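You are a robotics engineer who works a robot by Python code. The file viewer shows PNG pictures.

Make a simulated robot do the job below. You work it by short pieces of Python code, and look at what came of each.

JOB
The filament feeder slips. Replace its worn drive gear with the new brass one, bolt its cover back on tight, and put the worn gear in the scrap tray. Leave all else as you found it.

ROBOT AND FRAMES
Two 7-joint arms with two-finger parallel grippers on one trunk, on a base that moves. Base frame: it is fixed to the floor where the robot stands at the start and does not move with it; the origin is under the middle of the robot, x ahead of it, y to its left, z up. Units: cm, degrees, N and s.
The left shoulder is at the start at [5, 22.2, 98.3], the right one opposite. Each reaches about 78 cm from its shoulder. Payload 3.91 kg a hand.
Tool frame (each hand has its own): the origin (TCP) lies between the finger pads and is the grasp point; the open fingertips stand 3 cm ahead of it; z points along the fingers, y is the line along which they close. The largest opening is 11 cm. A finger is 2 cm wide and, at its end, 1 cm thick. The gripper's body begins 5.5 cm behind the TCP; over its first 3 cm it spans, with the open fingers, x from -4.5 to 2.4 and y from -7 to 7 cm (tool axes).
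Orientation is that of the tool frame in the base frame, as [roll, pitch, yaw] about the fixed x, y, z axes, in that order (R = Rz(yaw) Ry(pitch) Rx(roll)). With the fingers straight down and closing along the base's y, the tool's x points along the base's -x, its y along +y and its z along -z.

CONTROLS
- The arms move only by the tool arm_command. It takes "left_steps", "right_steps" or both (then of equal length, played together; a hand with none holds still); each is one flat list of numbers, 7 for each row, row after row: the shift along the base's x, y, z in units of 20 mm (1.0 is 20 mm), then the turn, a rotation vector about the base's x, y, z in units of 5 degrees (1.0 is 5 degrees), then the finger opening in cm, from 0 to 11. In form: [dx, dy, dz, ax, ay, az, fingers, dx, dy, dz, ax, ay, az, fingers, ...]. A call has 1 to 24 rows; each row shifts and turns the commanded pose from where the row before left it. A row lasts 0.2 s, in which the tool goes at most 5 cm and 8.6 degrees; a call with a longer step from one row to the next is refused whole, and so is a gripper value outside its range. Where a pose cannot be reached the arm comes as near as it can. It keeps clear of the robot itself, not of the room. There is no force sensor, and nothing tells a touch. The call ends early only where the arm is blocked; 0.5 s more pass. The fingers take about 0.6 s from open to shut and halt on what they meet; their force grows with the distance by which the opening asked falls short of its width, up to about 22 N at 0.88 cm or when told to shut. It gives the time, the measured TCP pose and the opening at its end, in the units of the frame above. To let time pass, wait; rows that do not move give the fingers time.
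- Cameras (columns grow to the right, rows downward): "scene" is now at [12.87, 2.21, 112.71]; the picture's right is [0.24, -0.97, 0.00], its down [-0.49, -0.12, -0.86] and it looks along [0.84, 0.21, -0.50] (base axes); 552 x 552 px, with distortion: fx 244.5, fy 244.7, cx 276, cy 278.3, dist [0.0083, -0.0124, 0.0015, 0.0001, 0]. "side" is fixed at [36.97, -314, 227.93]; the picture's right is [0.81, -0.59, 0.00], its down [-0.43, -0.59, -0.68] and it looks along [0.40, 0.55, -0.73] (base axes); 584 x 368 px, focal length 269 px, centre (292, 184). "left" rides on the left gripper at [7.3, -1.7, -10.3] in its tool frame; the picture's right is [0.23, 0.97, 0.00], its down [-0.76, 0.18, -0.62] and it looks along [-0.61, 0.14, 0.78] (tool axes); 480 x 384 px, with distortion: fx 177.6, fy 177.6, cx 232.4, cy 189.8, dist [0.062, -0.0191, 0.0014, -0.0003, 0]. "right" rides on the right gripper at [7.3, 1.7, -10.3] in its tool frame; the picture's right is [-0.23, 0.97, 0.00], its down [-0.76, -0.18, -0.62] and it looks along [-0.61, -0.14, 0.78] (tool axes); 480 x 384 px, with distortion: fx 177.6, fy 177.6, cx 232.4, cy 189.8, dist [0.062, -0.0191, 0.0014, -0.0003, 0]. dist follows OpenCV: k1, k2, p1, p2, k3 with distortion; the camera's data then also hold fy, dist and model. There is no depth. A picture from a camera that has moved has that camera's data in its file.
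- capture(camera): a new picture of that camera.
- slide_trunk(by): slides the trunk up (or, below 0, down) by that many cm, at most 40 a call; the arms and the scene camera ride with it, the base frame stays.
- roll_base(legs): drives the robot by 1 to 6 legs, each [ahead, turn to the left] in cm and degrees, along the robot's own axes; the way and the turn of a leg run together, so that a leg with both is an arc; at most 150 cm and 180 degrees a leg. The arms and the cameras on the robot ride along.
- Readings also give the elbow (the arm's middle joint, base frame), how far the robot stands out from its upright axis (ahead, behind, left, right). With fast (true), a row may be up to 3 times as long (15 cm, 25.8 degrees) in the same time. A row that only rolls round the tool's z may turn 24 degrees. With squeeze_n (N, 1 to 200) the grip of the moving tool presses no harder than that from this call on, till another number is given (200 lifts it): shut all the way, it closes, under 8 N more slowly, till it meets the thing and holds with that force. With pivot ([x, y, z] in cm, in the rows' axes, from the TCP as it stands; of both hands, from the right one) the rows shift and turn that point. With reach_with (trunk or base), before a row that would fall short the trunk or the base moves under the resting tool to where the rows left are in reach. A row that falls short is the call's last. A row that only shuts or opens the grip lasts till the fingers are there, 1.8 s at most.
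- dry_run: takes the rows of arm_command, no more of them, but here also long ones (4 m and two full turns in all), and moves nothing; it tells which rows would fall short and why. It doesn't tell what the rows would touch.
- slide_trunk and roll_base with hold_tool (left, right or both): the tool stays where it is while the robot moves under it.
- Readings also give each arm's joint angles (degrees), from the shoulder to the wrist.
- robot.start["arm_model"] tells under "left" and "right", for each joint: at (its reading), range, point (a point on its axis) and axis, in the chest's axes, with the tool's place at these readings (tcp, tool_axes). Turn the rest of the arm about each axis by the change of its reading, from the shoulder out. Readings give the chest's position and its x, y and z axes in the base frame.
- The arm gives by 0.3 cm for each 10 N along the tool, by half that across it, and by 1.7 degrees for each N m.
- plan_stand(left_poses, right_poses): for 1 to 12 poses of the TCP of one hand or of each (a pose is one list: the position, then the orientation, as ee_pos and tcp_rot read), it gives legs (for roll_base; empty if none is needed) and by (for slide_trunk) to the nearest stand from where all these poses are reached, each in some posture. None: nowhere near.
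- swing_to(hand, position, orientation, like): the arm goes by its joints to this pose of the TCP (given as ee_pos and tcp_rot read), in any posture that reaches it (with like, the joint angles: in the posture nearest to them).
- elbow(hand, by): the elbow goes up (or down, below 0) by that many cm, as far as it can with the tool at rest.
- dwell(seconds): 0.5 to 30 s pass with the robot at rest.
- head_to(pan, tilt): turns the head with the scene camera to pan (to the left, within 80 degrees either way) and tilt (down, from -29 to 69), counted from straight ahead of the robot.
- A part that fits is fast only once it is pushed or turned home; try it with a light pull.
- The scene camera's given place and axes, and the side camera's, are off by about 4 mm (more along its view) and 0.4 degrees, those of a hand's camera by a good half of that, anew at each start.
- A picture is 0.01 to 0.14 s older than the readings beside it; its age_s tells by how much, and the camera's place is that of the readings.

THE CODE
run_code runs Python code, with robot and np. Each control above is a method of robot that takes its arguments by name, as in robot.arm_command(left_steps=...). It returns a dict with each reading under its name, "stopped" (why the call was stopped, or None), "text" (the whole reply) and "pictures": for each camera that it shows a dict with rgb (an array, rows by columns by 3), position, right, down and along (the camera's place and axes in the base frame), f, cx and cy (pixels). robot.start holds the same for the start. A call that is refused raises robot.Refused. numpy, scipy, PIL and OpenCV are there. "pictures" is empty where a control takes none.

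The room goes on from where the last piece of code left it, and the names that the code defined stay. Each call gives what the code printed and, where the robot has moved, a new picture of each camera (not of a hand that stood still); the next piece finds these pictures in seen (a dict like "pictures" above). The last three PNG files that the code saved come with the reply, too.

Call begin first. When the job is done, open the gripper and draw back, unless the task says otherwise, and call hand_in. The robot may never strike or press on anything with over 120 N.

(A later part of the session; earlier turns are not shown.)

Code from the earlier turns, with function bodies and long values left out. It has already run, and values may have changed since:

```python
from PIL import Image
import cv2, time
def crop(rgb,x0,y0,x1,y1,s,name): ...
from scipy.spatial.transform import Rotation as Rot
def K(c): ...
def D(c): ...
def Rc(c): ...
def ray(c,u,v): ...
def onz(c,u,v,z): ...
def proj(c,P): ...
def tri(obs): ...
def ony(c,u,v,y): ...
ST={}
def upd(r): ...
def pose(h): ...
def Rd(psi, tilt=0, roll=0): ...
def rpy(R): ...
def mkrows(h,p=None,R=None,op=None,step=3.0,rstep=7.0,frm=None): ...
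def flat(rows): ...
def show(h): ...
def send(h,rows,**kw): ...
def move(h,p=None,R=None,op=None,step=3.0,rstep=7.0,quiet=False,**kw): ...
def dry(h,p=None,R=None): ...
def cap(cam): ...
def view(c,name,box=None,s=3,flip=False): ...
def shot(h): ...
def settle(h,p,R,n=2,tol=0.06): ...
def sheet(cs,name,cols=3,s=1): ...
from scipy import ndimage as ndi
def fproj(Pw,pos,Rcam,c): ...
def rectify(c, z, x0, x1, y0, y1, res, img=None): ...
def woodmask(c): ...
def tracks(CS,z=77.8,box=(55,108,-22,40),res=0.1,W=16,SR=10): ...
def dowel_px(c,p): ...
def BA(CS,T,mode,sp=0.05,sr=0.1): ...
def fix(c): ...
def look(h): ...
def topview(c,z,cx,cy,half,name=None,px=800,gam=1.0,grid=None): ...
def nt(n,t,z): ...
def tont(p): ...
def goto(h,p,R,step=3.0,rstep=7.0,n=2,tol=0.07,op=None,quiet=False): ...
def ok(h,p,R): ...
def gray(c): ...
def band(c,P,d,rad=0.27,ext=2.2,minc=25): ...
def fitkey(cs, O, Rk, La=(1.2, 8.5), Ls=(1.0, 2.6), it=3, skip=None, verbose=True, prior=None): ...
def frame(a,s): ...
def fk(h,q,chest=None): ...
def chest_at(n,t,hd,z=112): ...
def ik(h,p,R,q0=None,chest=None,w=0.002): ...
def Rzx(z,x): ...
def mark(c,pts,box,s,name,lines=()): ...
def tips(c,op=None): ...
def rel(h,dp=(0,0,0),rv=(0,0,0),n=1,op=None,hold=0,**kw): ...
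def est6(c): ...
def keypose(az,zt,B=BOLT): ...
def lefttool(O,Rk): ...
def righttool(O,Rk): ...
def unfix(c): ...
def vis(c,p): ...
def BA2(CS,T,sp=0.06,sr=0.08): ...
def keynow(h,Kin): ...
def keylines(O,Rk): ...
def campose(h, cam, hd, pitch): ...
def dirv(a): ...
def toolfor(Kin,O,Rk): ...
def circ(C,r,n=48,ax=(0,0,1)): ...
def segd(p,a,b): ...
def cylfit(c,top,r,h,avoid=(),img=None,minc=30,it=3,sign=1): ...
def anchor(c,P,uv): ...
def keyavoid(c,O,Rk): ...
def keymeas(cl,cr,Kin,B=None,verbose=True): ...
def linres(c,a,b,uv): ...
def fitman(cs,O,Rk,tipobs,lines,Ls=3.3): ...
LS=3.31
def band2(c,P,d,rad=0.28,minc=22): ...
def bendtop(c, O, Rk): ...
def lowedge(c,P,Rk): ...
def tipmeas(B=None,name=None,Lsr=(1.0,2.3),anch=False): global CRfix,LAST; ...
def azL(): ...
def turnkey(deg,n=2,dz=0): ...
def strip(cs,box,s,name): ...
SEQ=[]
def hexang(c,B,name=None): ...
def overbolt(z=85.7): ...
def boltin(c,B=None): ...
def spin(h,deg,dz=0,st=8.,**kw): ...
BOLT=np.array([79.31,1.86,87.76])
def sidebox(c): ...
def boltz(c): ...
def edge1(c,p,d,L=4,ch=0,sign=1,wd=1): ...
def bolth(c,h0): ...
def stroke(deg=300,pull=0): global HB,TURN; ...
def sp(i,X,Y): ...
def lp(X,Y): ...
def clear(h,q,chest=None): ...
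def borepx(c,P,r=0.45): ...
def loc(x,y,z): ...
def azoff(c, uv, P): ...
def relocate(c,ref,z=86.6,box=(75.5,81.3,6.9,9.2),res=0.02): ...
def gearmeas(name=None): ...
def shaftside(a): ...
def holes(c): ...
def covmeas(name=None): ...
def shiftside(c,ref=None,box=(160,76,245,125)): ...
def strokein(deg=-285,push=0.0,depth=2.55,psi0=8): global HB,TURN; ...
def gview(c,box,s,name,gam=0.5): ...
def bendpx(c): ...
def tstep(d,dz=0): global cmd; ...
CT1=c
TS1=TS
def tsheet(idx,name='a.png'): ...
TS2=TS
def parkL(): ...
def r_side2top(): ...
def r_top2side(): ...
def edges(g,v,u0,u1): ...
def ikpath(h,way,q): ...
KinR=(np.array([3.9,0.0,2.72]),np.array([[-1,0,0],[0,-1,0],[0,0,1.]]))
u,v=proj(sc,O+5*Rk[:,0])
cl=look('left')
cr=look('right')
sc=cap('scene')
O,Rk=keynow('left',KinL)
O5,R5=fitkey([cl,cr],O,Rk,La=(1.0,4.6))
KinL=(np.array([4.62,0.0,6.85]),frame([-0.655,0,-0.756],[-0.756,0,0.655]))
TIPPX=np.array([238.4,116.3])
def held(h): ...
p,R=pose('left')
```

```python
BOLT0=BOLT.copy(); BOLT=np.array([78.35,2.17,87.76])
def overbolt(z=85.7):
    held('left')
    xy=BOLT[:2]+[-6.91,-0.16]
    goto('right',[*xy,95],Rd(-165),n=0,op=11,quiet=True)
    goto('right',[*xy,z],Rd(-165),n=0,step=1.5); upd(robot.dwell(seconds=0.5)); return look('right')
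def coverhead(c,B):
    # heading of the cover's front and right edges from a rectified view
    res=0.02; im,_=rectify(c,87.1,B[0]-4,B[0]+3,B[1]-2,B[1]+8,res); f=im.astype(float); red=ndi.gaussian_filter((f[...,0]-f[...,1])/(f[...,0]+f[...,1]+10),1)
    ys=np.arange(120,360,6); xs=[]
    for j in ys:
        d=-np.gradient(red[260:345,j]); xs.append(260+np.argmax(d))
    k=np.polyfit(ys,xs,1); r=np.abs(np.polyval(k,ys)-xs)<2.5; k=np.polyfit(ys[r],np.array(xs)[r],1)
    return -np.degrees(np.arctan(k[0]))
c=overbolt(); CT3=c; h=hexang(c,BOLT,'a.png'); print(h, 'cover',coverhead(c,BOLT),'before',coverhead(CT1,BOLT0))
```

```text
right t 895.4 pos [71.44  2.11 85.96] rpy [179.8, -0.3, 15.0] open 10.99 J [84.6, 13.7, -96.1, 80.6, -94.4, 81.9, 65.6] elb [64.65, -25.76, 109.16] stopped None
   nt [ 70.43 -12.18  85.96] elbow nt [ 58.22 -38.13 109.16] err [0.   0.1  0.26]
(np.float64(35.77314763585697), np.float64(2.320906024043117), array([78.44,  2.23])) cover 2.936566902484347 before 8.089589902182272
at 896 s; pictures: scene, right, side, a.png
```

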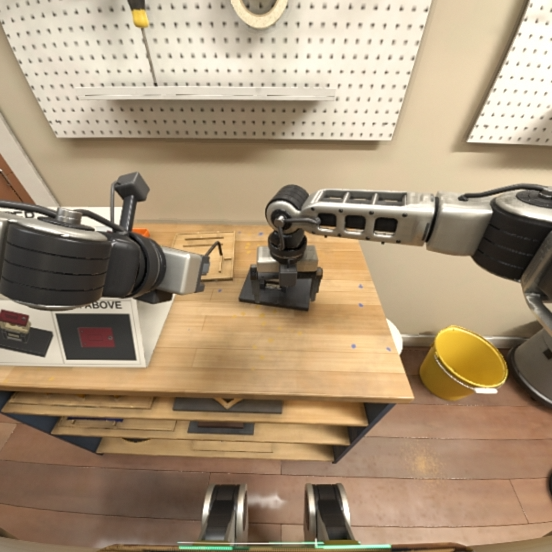

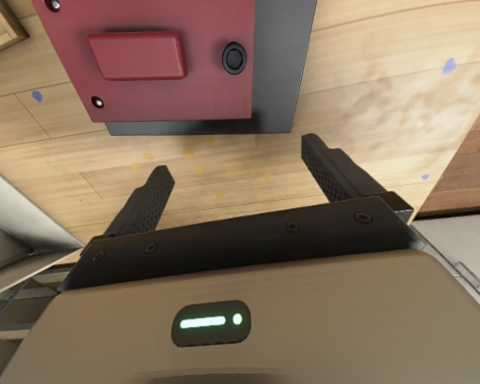

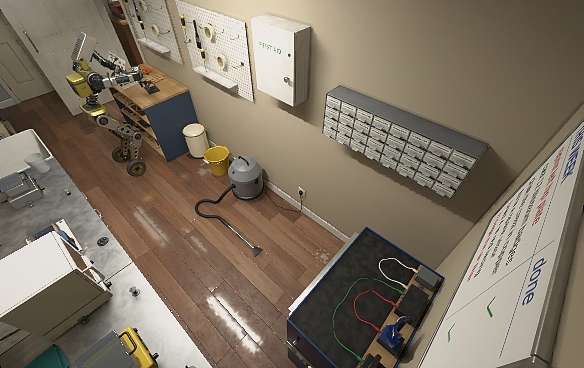

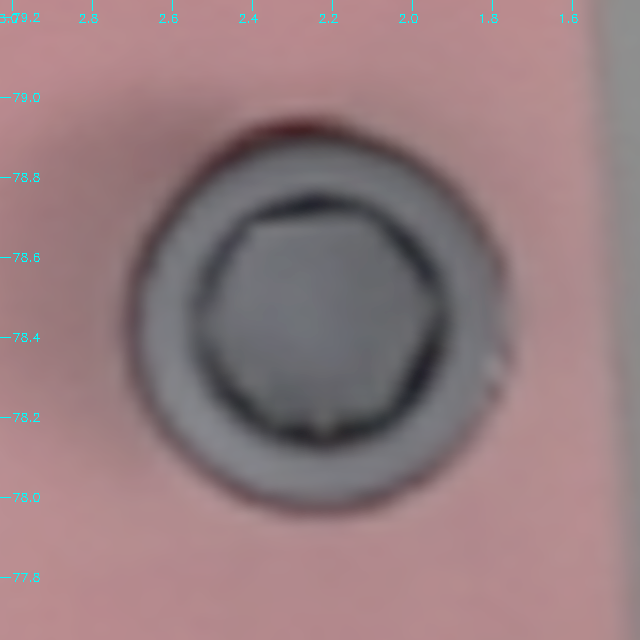

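```python
Rr=[]
for k,v in list(globals().items()):
    if k.startswith('_'): continue
    if isinstance(v,dict) and 'rgb' in v and v.get('h')=='right': Rr.append((k,v))
    elif isinstance(v,(list,tuple)) and len(v)<60 and k not in('Rr','L','TS','TS1','TS2'):
        for i,w in enumerate(v):
            if isinstance(w,dict) and 'rgb' in w and w.get('h')=='right': Rr.append((f'{k}[{i}]',w))
seenid=set()
for k,v in Rr:
    if id(v['rgb']) in seenid: continue
    seenid.add(id(v['rgb']))
    d=np.linalg.norm(v['position']-BOLT0); uv=proj(v,BOLT0)
    if d<24 and 20<uv[0]<460 and 20<uv[1]<200:
        try: print(k,v['tp'].round(1),round(d,1),'cover %.1f'%coverhead(v,BOLT0), 'hex',np.round(hexang(v,BOLT0)[:2],1) if d<13 else '')
        except Exception as ex: print(k,'err',ex)
print('bite1',[round(coverhead(t[2],BOLT0),1) for t in TS1])
print('bite2',[round(coverhead(t[2],BOLT0),1) for t in TS2])
print('SEQ',[round(coverhead(t,BOLT0),1) for t in SEQ])
```

```text
CAL[0] [76.7  2.9 97. ] 22.2 cover 8.1 hex 
CAL[1] [76.3  3.2 94.9] 19.9 cover 8.1 hex 
CAL[2] [77.   5.2 94. ] 19.2 cover 8.8 hex 
CAL[3] [77.   4.9 95. ] 20.8 cover 8.1 hex 
CAL[4] [78.   7.  93.9] 20.7 cover 8.2 hex 
CAL[5] [79.1  6.  94.1] 20.1 cover 8.1 hex 
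CAL[6] [78.8  5.  94.8] 19.8 cover 9.0 hex 
CAL[7] [79.1  3.  94. ] 18.6 cover 8.8 hex 
CAL[8] [79.  1. 94.] 18.5 cover 7.8 hex 
c [71.4  2.1 86. ] 8.6 cover 2.9 hex [32.9  0.1]
B1 [72.6  1.8 85.3] 7.9 cover 8.0 hex [12.   2.3]
b [78.9 -5.4 85.9] 16.4 cover 8.7 hex 
c_ [72.6  2.6 89.3] 11.8 cover 3.9 hex [19.7  0.1]
cs[1] [78.9 -5.  86.4] 16.3 cover 8.7 hex 
CRfix [78.9 -5.  86.4] 16.3 cover 8.5 hex 
LAST[1] [78.9 -5.4 85.9] 16.4 cover 8.9 hex 
H1 [79.2  1.9 92.2] 16.5 cover 8.0 hex 
H2 [79.3  1.9 92.1] 16.5 cover -1.2 hex 
code152:13: RankWarning: Polyfit may be poorly conditioned
  k=np.polyfit(ys,xs,1); r=np.abs(np.polyval(k,ys)-xs)<2.5; k=np.polyfit(ys[r],np.array(xs)[r],1)
CV0 [78.8  5.2 90.3] 16.8 cover -26.6 hex 
CV1 [78.9  5.2 90.3] 16.8 cover 7.3 hex 
CV2 [78.9  5.3 90.5] 17.0 cover 9.3 hex 
CV3 [78.8  5.5 92.3] 18.6 cover 1.8 hex 
OV[0] [78.2  5.4 92.7] 18.8 cover 8.4 hex 
code152:13: RankWarning: Polyfit may be poorly conditioned
  k=np.polyfit(ys,xs,1); r=np.abs(np.polyval(k,ys)-xs)<2.5; k=np.polyfit(ys[r],np.array(xs)[r],1)
OV[1] [77.6  4.8 92.1] 15.9 cover -24.1 hex 
OV[2] [78.4  5.2 92.4] 15.6 cover 8.6 hex 
GS[1] [78.7  5.4 90.3] 16.9 cover 6.7 hex 
code152:13: RankWarning: Polyfit may be poorly conditioned
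  k=np.polyfit(ys,xs,1); r=np.abs(np.polyval(k,ys)-xs)<2.5; k=np.polyfit(ys[r],np.array(xs)[r],1)
GS[2] [78.8  5.5 92.7] 18.8 cover -22.3 hex 
GREF [78.8  5.3 90.8] 17.2 cover 6.3 hex 
NV2 [78.7  5.2 92.2] 18.2 cover -7.2 hex 
B3 [72.4  2.  85.6] 8.1 cover 7.6 hex [24.   1.7]
B4 [72.4  1.9 85.6] 8.1 cover 7.6 hex [44.5  3. ]
cs_[1] [78.9 -5.4 85.9] 16.4 cover 8.7 hex 
CT1 [72.4  1.8 85.9] 8.5 cover 8.1 hex [45.1  2.5]
CT2 [72.6  2.6 89.3] 11.8 cover 2.3 hex [50.1  0.1]
bite1 [np.float64(7.8), np.float64(8.0), np.float64(7.9), np.float64(8.0), np.float64(8.2), np.float64(8.2), np.float64(8.2), np.float64(8.4), np.float64(8.5), np.float64(8.6), np.float64(8.7), np.float64(8.7), np.float64(9.3), np.float64(8.8), np.float64(8.9), np.float64(8.9), np.float64(8.9), np.float64(8.9), np.float64(9.1), np.float64(9.0), np.float64(8.8)]
bite2 [np.float64(9.1), np.float64(9.0), np.float64(9.0), np.float64(9.0), np.float64(9.1), np.float64(9.2), np.float64(9.2), np.float64(9.1), np.float64(9.4), np.float64(9.1), np.float64(9.0)]
SEQ [np.float64(8.0), np.float64(8.1), np.float64(8.0), np.float64(7.9), np.float64(7.9), np.float64(7.9)]
at 896 s; pictures: none, as the robot has not moved
```

```python
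BOLT=np.array([78.39,2.21,87.76])
p,R=pose('right'); goto('right',[p[0],p[1],95],R,n=0,op=11,quiet=True)
goto('right',BOLT+[0,0,7],Rd(-165),n=0,op=1.6,quiet=True); spin('right',78)
goto('right',BOLT+[0,0,3.8],Rd(-87),n=0,op=1.6); rel('right',hold=3)
c=look('right'); p,tl,ff=boltin(c,BOLT); print(p,tl,ff,p-c['tp'])
mark(c,[p,BOLT],(190,120,290,210),8,'a.png')
```

```text
right t 901.4 pos [78.6   2.2  91.51] rpy [-179.8, 0.0, 93.1] open 1.58 J [88.8, 8.7, -91.2, 60.5, -90.2, 88.2, -28.1] elb [64.6, -23.19, 111.45] stopped None
   nt [ 77.46 -13.51  91.51] elbow nt [ 58.68 -35.6  111.45] err [ 0.21 -0.01 -0.05]
[78.65  2.23 87.76] [0.   0.07 3.77] (57, np.float64(-0.81), np.float64(0.51)) [ 0.06  0.01 -3.77]
at 902 s; pictures: scene, right, side, a.png
```

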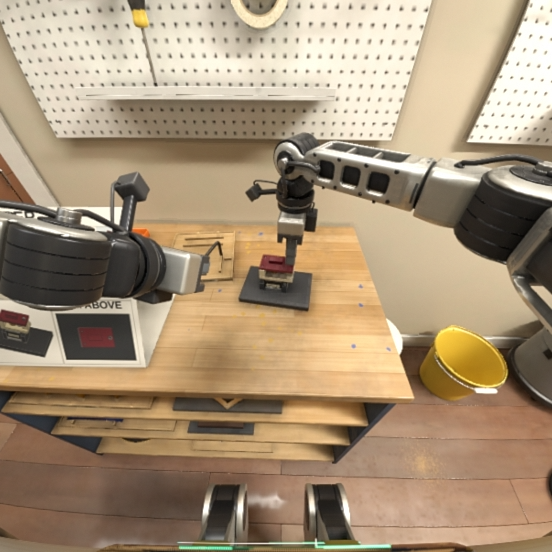

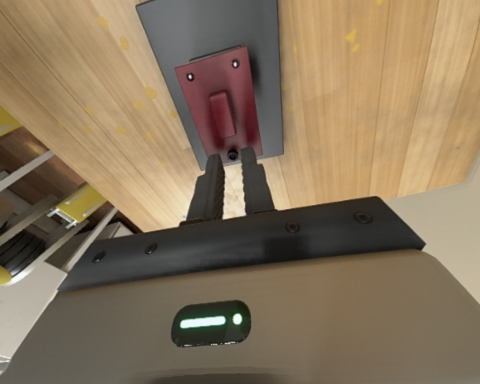

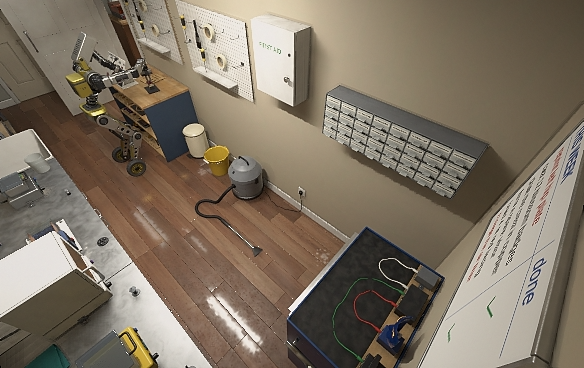

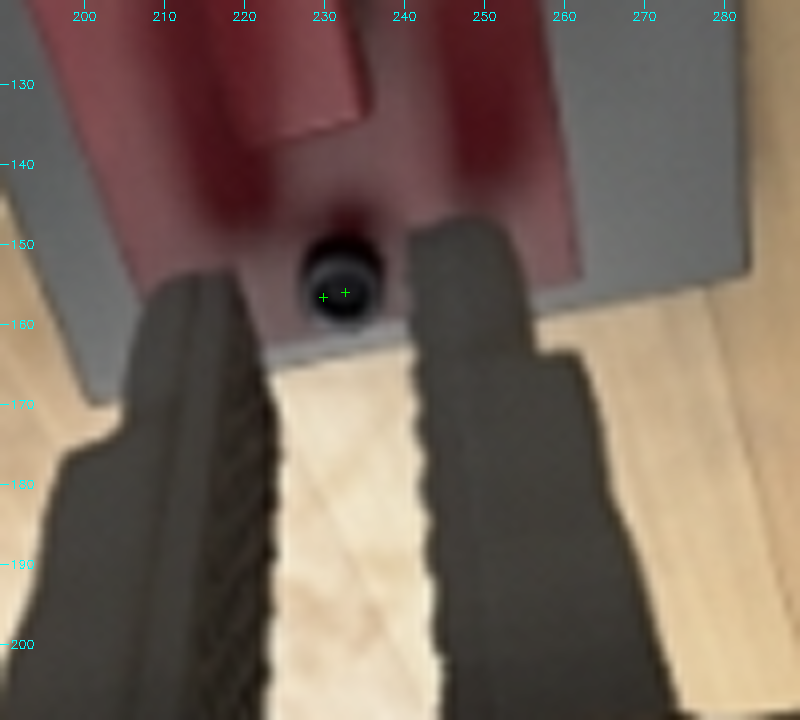

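```python
def yawR(): return ST['right_tcp_rot'][2]
def fingerturn(deg,steps=4):
    c=look('right'); p,tl,ff=boltin(c,BOLT); off=p-c['tp']; assert np.hypot(*off[:2])<0.35
    rel('right',[off[0],off[1],BOLT[2]+2.52-c['tp'][2]],n=3,hold=3); show('right'); assert pose('right')[0][2]<BOLT[2]+2.8 and not ST['stopped']
    y0=yawR(); rel('right',op=0,hold=2); print('open',ST['right_opening'],'yaw',y0,yawR()); assert ST['right_opening']>0.75
    ims=[look('right')]
    for i in range(steps):
        rel('right',rv=(0,0,deg/steps),n=2,hold=3); print('lag %.2f'%(yawR()-y0-deg*(i+1)/steps),ST['right_opening']); ims.append(look('right'))
    rel('right',op=1.6,hold=3); print('released lag %.2f'%(yawR()-y0-deg)); ims.append(look('right'))
    rel('right',(0,0,4.5),n=3)
    Image.fromarray(np.hstack([cv2.resize((255*(k['rgb'][135:180,215:250]/255.)**.5).astype(np.uint8),None,fx=8,fy=8,interpolation=cv2.INTER_CUBIC) for k in ims])).save('b.png')
    return ims
def toover():
    R=pose('right')[1]; cur=np.degrees(np.arctan2(-R[1,0],-R[0,0])); spin('right',-165-cur)
    c=overbolt(); h=hexang(c,BOLT,'a.png'); ch=coverhead(c,BOLT); print('socket %.1f amp %.1f cover %.1f rel %.1f'%(h[0],h[1],ch,(h[0]-ch)%60),h[2]); return c
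F1=fingerturn(-20); CT4=toover()
```

```text
right t 903.6 pos [78.37  2.19 90.26] rpy [-179.8, 0.0, 93.1] open 1.58 J [87.7, 8.5, -91.7, 60.3, -90.8, 87.1, -28.2] elb [64.14, -22.98, 110.78] stopped None
open 0.84 yaw 93.1 92.8
lag 0.10 0.84
lag -0.10 0.9
lag -0.40 0.91
lag 0.00 0.91
released lag -0.50
right t 916.2 pos [71.35  1.94 85.67] rpy [180.0, 0.1, 15.6] open 10.98 J [84.1, 13.7, -96.2, 80.1, -94.3, 81.6, 64.6] elb [64.79, -25.53, 109.01] stopped None
   nt [ 70.3  -12.32  85.67] elbow nt [ 58.4  -37.93 109.01] err [-0.13 -0.11 -0.03]
socket 33.6 amp 2.7 cover 3.0 rel 30.6 [78.36  2.16]
at 917 s; pictures: scene, right, side, b.png, a.png
```

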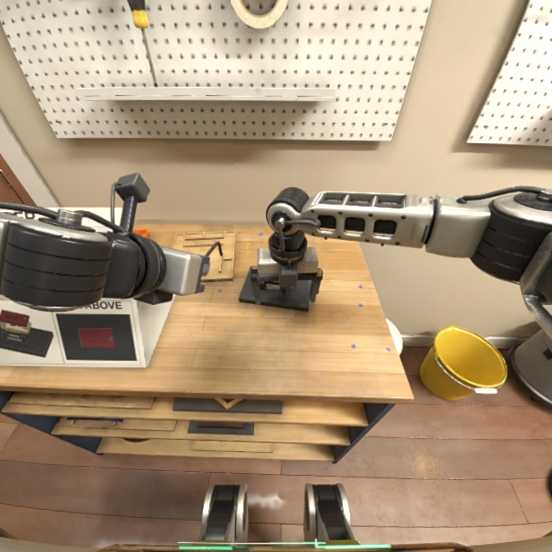

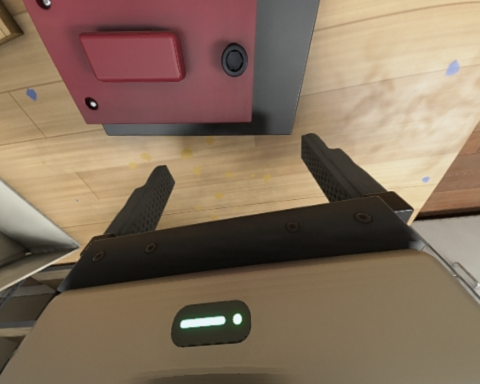

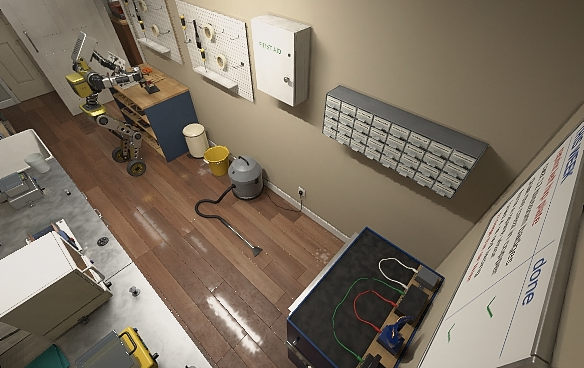

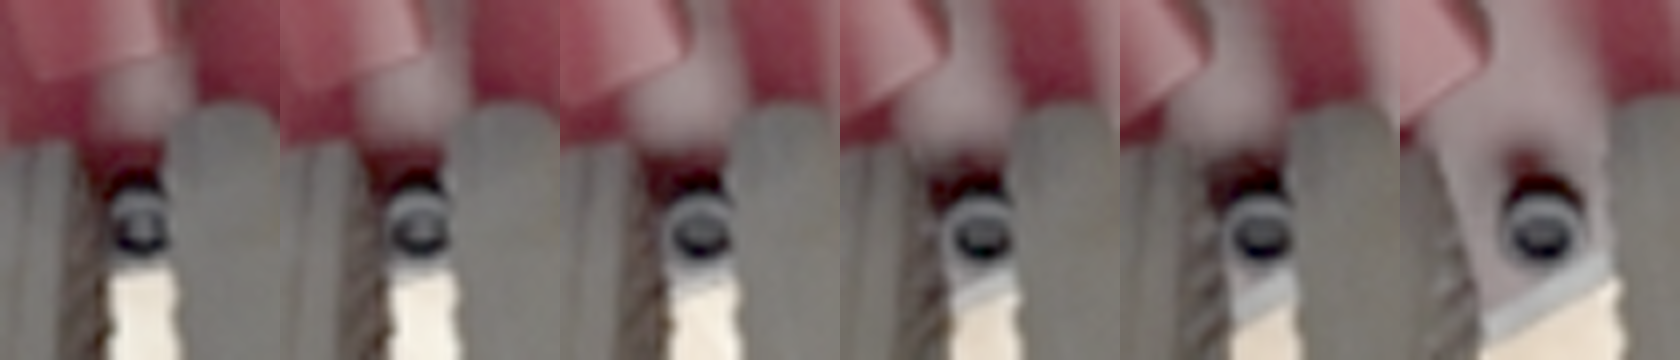

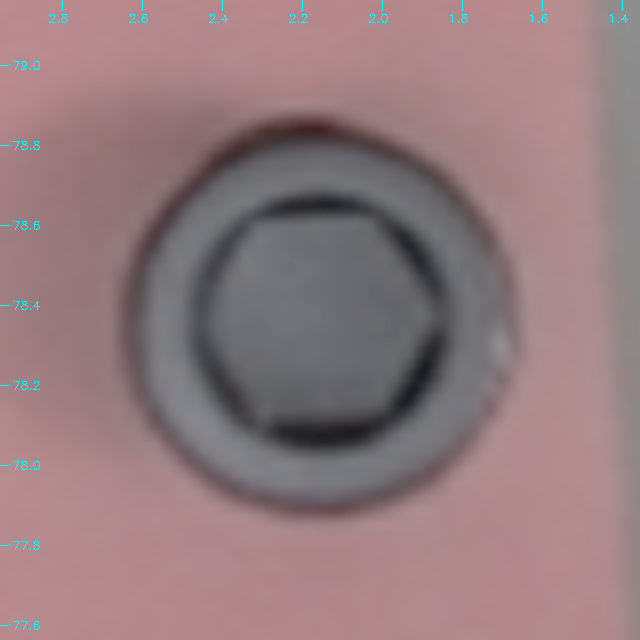

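```python
def tofinger(psi=-87):
    p,R=pose('right'); goto('right',[p[0],p[1],95],R,n=0,op=11,quiet=True)
    goto('right',BOLT+[0,0,7],Rd(-165),n=0,op=1.6,quiet=True); spin('right',psi+165)
    goto('right',BOLT+[0,0,3.8],Rd(psi),n=0,op=1.6,quiet=True); rel('right',hold=3)
tofinger(-100); F2=fingerturn(16); CT5=toover()
```

```text
right t 924.2 pos [78.25  2.34 90.31] rpy [179.9, 0.0, 79.7] open 1.56 J [87.6, 8.6, -92.1, 61.0, -91.0, 86.6, -14.2] elb [64.62, -23.02, 110.96] stopped None
open 0.88 yaw 79.7 79.8
lag 0.30 0.88
lag -0.20 0.86
lag -0.20 0.85
lag 0.10 0.85
released lag 0.10
right t 937.6 pos [71.34  1.7  85.66] rpy [180.0, 0.2, 15.3] open 10.99 J [83.3, 14.1, -96.1, 80.3, -95.0, 81.3, 64.6] elb [64.28, -26.06, 109.02] stopped None
   nt [ 70.25 -12.56  85.66] elbow nt [ 57.79 -38.35 109.02] err [-0.14 -0.35 -0.04]
socket 38.2 amp 2.9 cover 3.0 rel 35.2 [78.34  2.12]
at 938 s; pictures: scene, side, b.png, a.png
```

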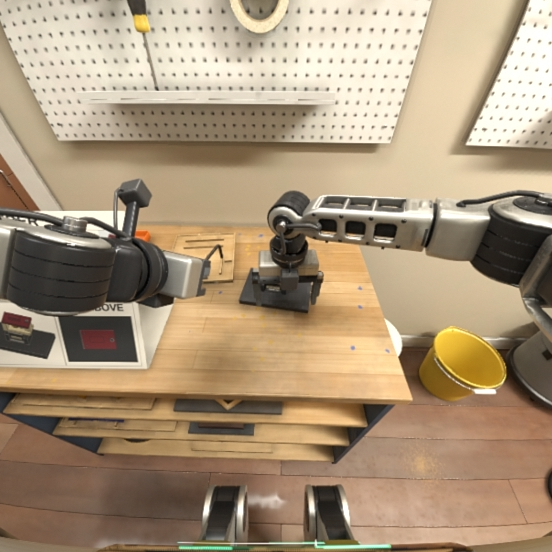

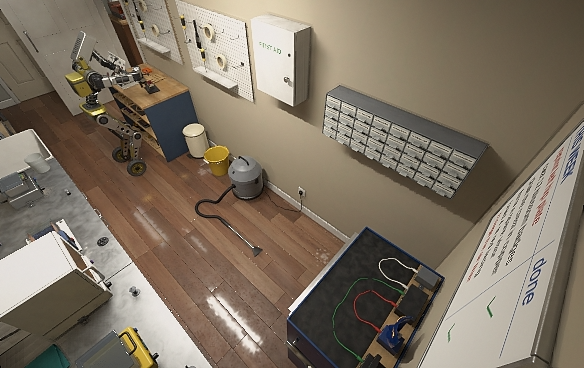

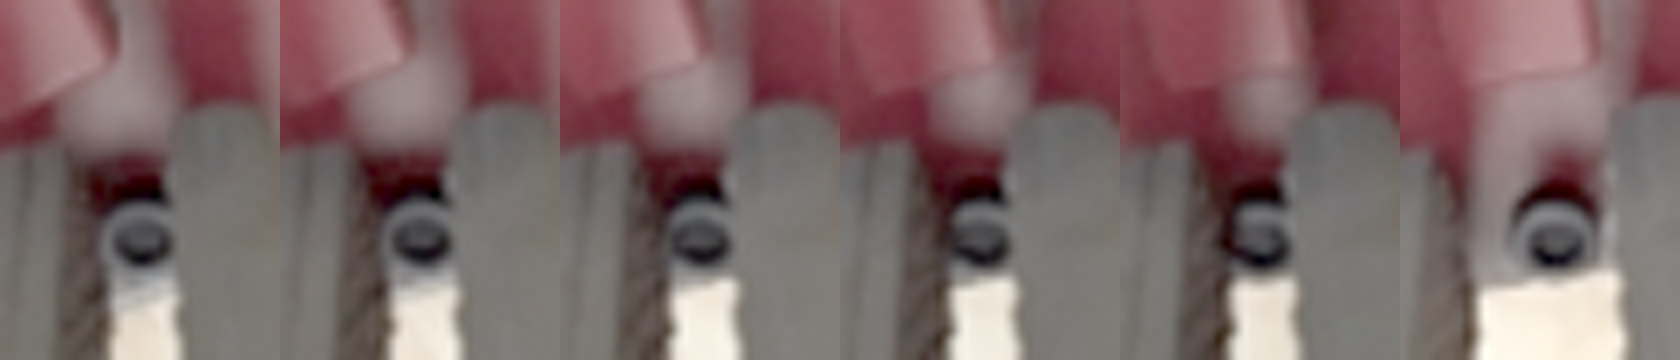

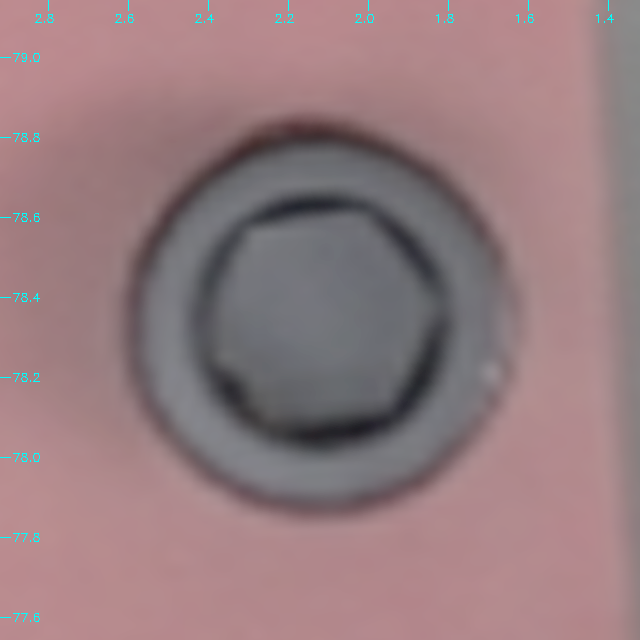

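```python
BOLT=np.array([78.37,2.17,87.76])
pc,Rc_=campose('right',BOLT-dirv(101)*13.5+[0,0,8],101,22); pc=pc+[0,0,1]; pb=pc-dirv(101)*6+[0,0,6]
r_top2side(); goto('right',pc,Rc_,n=0,step=2,op=11)
pl,Rl=toolfor(KinL,*keypose(190,BOLT[2]+6,BOLT)); assert ok('left',pl,Rl); goto('left',pl,Rl,n=0); held('left')
pl,Rl=toolfor(KinL,*keypose(195,BOLT[2]+1.3,BOLT)); goto('left',pl,Rl,n=0,step=1.5); held('left')
upd(robot.dwell(seconds=0.5))
e=tipmeas(name='tm.png'); cl,cr=LAST
gview(cr,(135,5,255,110),8,'a.png',0.6); gview(cl,(225,85,258,160),12,'b.png',0.6)
```

```text
right t 946.3 pos [77.77 -4.87 86.25] rpy [-179.4, -68.1, 100.2] open 10.99 J [51.5, 37.7, -60.7, 70.6, -50.6, 60.6, -84.9] elb [58.04, -39.3, 97.62] stopped None
   nt [ 75.24 -20.28  86.25] elbow nt [ 49.04 -50.08  97.62] err [-0.22 -0.19  0.07]
left t 948.0 pos [70.22  0.76 97.92] rpy [179.8, -49.0, 10.3] open 0.41 J [111.7, 7.1, -112.8, 112.2, 53.4, -76.6, -67.3] elb [51.32, 24.33, 122.33] stopped None
   nt [ 68.96 -13.25  97.92] elbow nt [ 55.14  13.61 122.33] err [-0.07  0.01 -0.13]
left t 949.1 pos [70.83 -0.04 93.31] rpy [-179.6, -49.3, 14.5] open 0.41 J [105.7, 1.6, -116.3, 107.4, 49.7, -79.7, -61.0] elb [52.98, 21.74, 119.42] stopped None
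   nt [ 69.4  -14.16  93.31] elbow nt [ 56.25  10.74 119.42] err [ 0.38 -0.09 -0.04]
tip-bolt [np.float64(0.17), np.float64(-0.033), np.float64(1.351)] reading [ 0.4  -0.05  1.31] n 7 rms 0.15 left fit 21 s [ 0.    0.01 -1.  ] az 194.8
at 950 s; pictures: scene, right, left, side, tm.png, a.png, b.png
```

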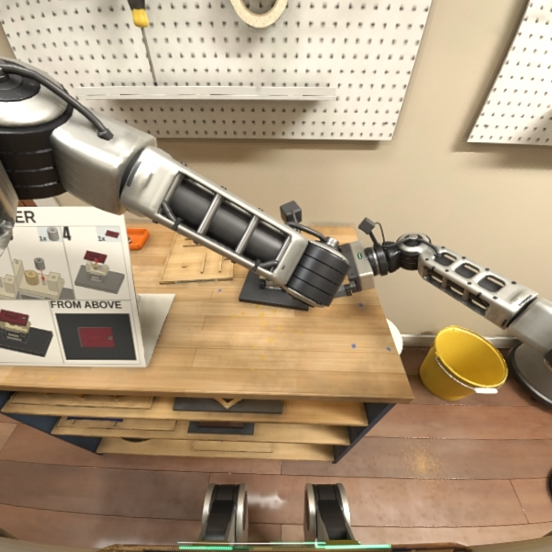

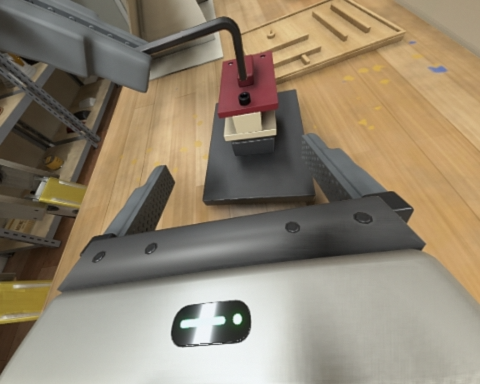

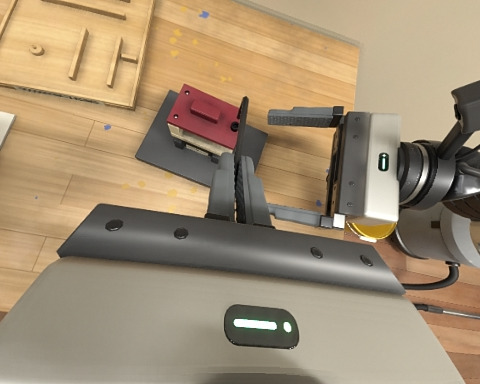

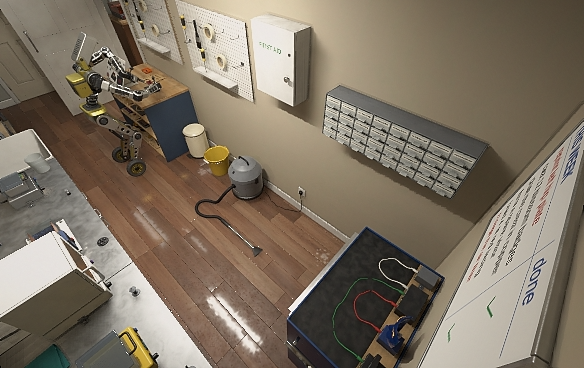

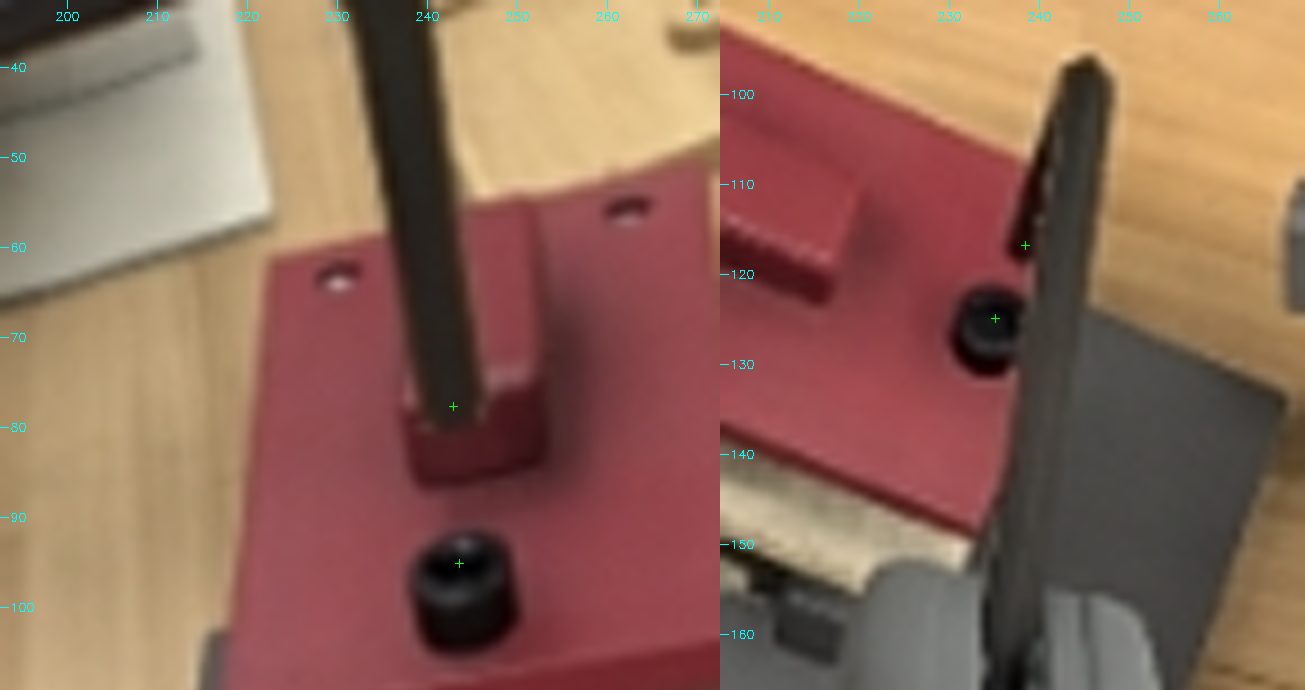

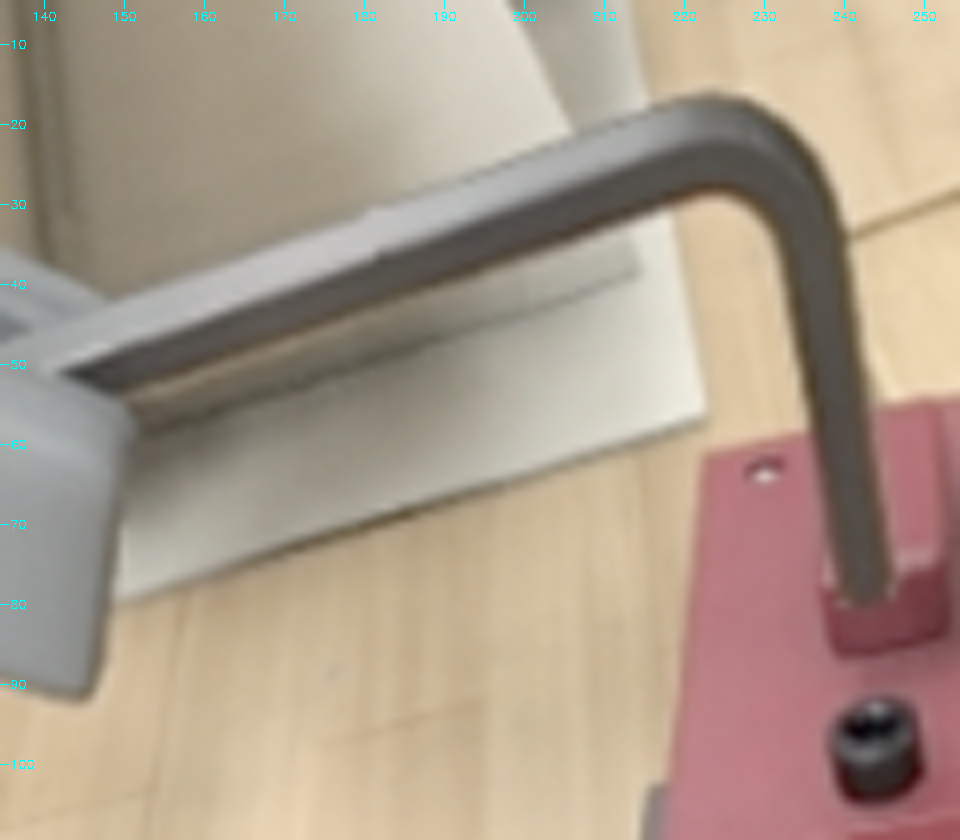

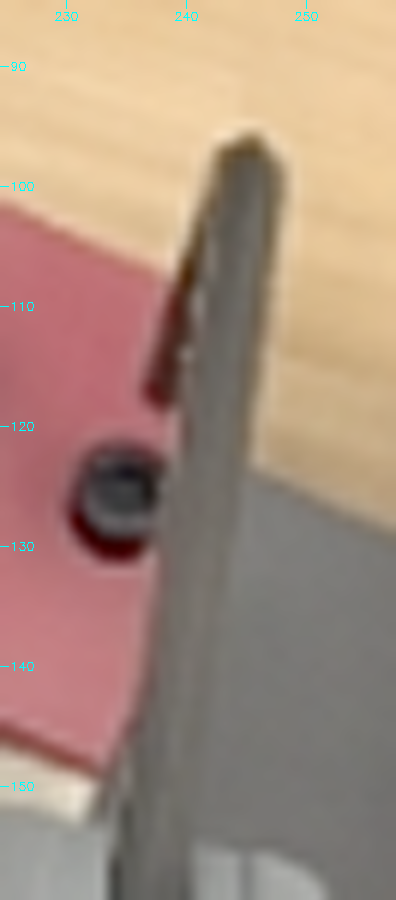

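```python
def refit(longR,tipR,tipL,longL):
    global KinL,TIPPX
    cl,cr=LAST; cs_,O,Rk=keymeas(cl,cr,KinL,verbose=False); lines=[]
    for l in np.linspace(1.0,2.4,5):
        o=band2(cs_[1],O+l*Rk[:,1],Rk[:,1])
        if o is not None: lines.append((1,1,o))
    lines+=[(1,0,np.array(x)) for x in longR]+[(0,0,np.array(x)) for x in longL]
    O2,R2,L2=fitman(cs_,O,Rk,[(0,np.array(tipL)),(1,np.array(tipR))],lines,Ls=LS)
    print(O2-O, O2+L2*R2[:,1]-BOLT, np.degrees(Rot.from_matrix(R2@Rk.T).as_rotvec()))
    # keep the in-hand position as the left camera (unanchored) sees it
    p,R=cl['tp'],cl['tR']; d=cs_[0]['position']-cl['position']; print('anchor shift',d)
    KinL=(R.T@(O2-d-p),R.T@R2); TIPPX=np.array(tipL); print(KinL)
refit([(155,46.0),(175,38.7),(195,31.4),(210,26.2)],(242.7,78.2),(238.4,116.5),[(245,101),(242.5,120),(237.8,150)])
pr2=pc-dirv(101)*5+dirv(11)*2.5+[0,0,1.5]
goto('right',pr2,Rc_,n=0,step=2,op=11)
pl,Rl=toolfor(KinL,*keypose(218.2,BOLT[2]+0.9,BOLT)); assert ok('left',pl,Rl); goto('left',pl,Rl,n=0,step=1.5,rstep=5); held('left')
upd(robot.dwell(seconds=0.5)); e=tipmeas(name='tm.png')
```

```text
res [-0.01  0.39  0.19 -0.19 -0.06 -0.04 -0.22  0.18  0.17 -0.14  0.08  0.17 -0.1   0.11 -0.19  0.09] Ls 3.32947464860603
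[-0.23  0.03  0.03] [ 0.17 -0.04  1.32] [-0.41 -0.05  0.14]
anchor shift [-0.19  0.08 -0.11]
(array([4.69, 0.04, 6.71]), array([[-0.65, -0.76,  0.01],
       [ 0.  ,  0.01,  1.  ],
       [-0.76,  0.65, -0.  ]]))
right t 950.6 pos [81.24 -9.11 87.72] rpy [-179.4, -68.2, 100.2] open 10.99 J [55.1, 37.8, -58.5, 60.6, -48.5, 70.0, -88.6] elb [58.94, -39.0, 98.83] stopped None
   nt [ 77.79 -25.12  87.72] elbow nt [ 49.98 -49.97  98.83] err [-0.16 -0.    0.04]
left t 952.0 pos [71.78 -2.84 92.86] rpy [-179.7, -49.1, 37.9] open 0.41 J [100.1, -12.6, -112.4, 86.0, 61.2, -94.6, -53.7] elb [54.36, 14.47, 116.28] stopped None
   nt [ 69.77 -17.09  92.86] elbow nt [ 56.15   3.34 116.28] err [-0.16 -0.01  0.05]
tip-bolt [np.float64(-0.187), np.float64(0.138), np.float64(0.908)] reading [-0.15 -0.01  0.95] n 7 rms 0.09 left fit 15 s [ 0. -0. -1.] az 218.1
at 953 s; pictures: scene, right, left, side, tm.png
```

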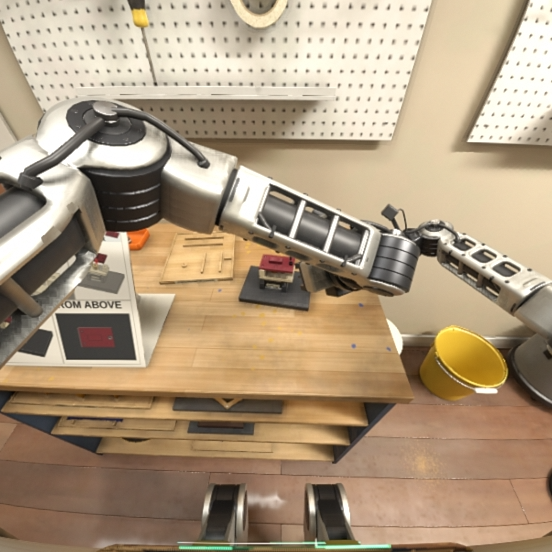

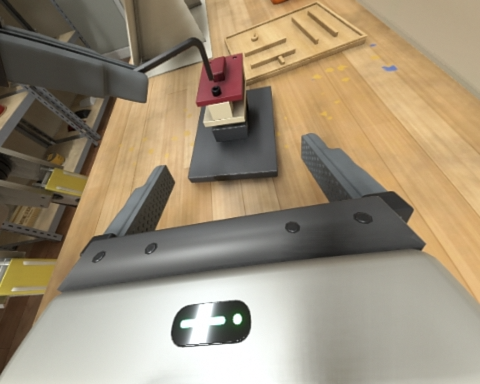

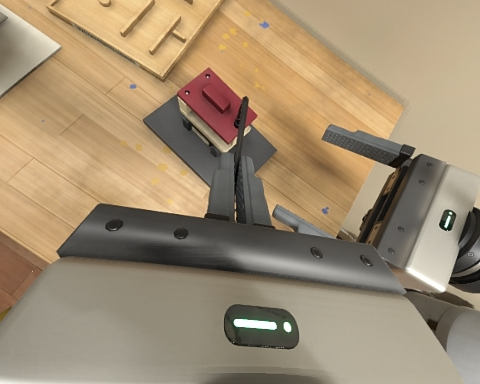

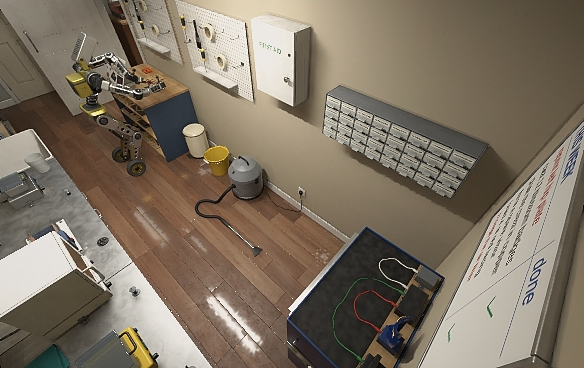

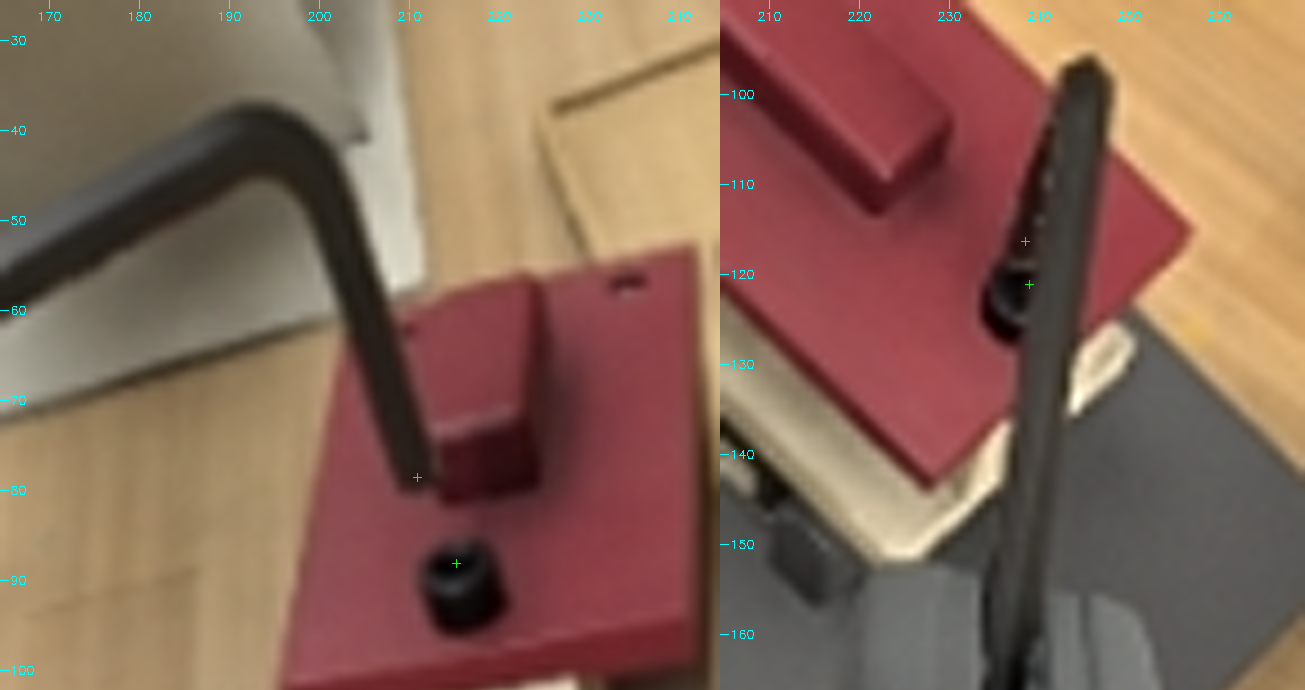

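```python
def centre():
    global e
    rel('left',(-e[0]*.9,-e[1]*.9,0.35-e[2]),n=1,hold=3); upd(robot.dwell(seconds=0.5))
    e=tipmeas(name='tm.png')
    for i in range(4):
        if np.hypot(e[0],e[1])<0.055: break
        rel('left',(-e[0]*.75,-e[1]*.75,(0.3-e[2])*.7),n=1,hold=3); upd(robot.dwell(seconds=0.5))
        e=tipmeas(name='tm.png')
centre(); held('left')
```

```text
tip-bolt [np.float64(-0.032), np.float64(-0.111), np.float64(0.335)] reading [-0.11 -0.17  0.45] n 7 rms 0.07 left fit 21 s [ 0. -0. -1.] az 218.3
tip-bolt [np.float64(0.039), np.float64(0.031), np.float64(0.219)] reading [ 0.02 -0.03  0.35] n 7 rms 0.36 left fit 19 s [ 0. -0. -1.] az 218.3
at 955 s; pictures: scene, left, side, tm.png
```

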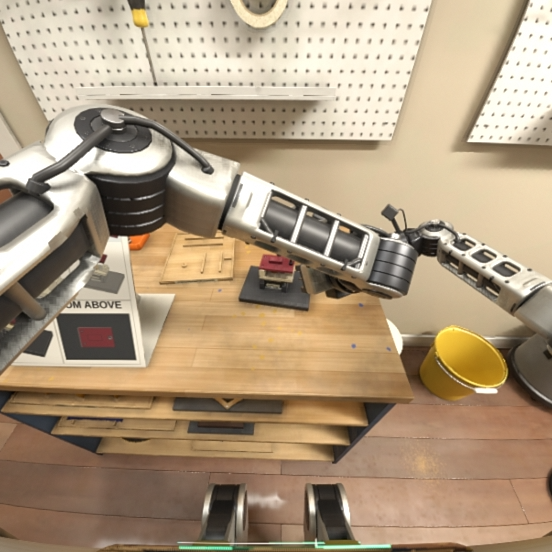

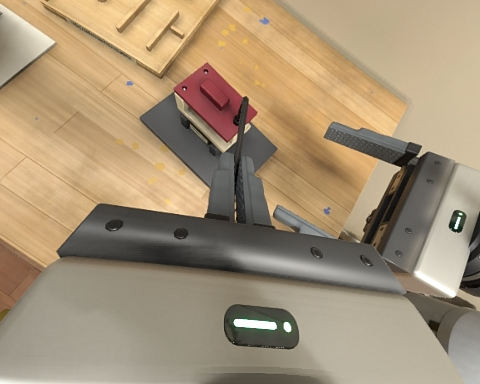

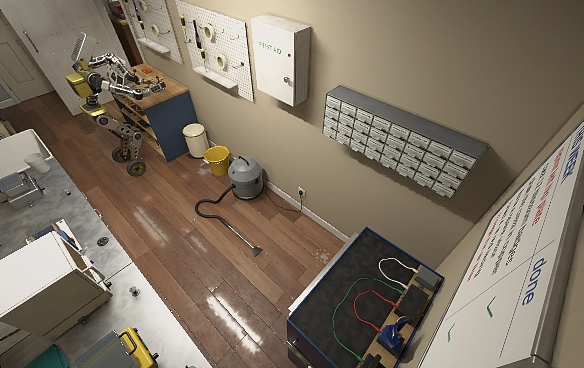

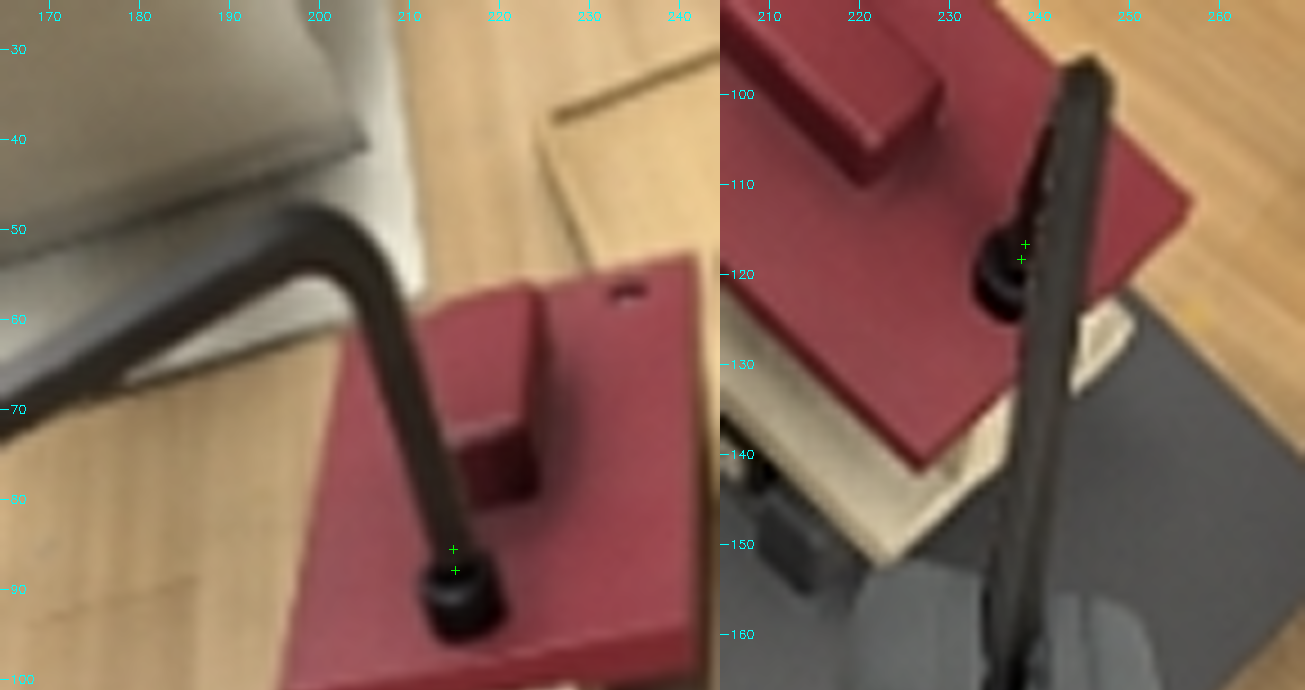

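```python
def keystate(a):
    g=np.log(a['rgb'][...,0].astype(float)+25)
    s=np.arange(89,104,.05); pr=np.mean([ndi.map_coordinates(g,[s,np.full_like(s,u_)],order=3) for u_ in(244.6,245.2,245.8)],0); top=s[np.argmin(np.gradient(pr))]
    e1=np.mean([edges(g,top+dv,239,252) for dv in (4,5,6)],0)
    s=np.arange(228,239,.05); pr=np.mean([ndi.map_coordinates(g,[np.full_like(s,v),s],order=3) for v in (116,117,118)],0); bl=s[np.argmin(np.gradient(pr))]
    return np.round([top,e1[0],e1[1],bl],2)
print(keystate(LAST[0]))
rel('left',(-0.02,-0.01,-0.56),n=3,hold=3); upd(robot.dwell(seconds=0.5))
e=tipmeas(name='tm.png',Lsr=(1.0,2.2)); print(keystate(LAST[0])); show('left')
```

```text
[ 96.1  241.75 247.8  233.8 ]
tip-bolt [np.float64(-0.016), np.float64(-0.004), np.float64(-0.315)] reading [ 0.08 -0.06 -0.22] n 7 rms 0.09 left fit 20 s [ 0. -0. -1.] az 218.2
[ 96.2  241.43 247.68 233.6 ]
left t 957.1 pos [72.   -2.87 91.69] rpy [-179.7, -49.2, 37.8] open 0.41 J [98.6, -13.3, -113.6, 84.8, 60.0, -93.7, -53.3] elb [54.56, 13.88, 115.37] stopped None
at 957 s; pictures: scene, left, side, tm.png
```

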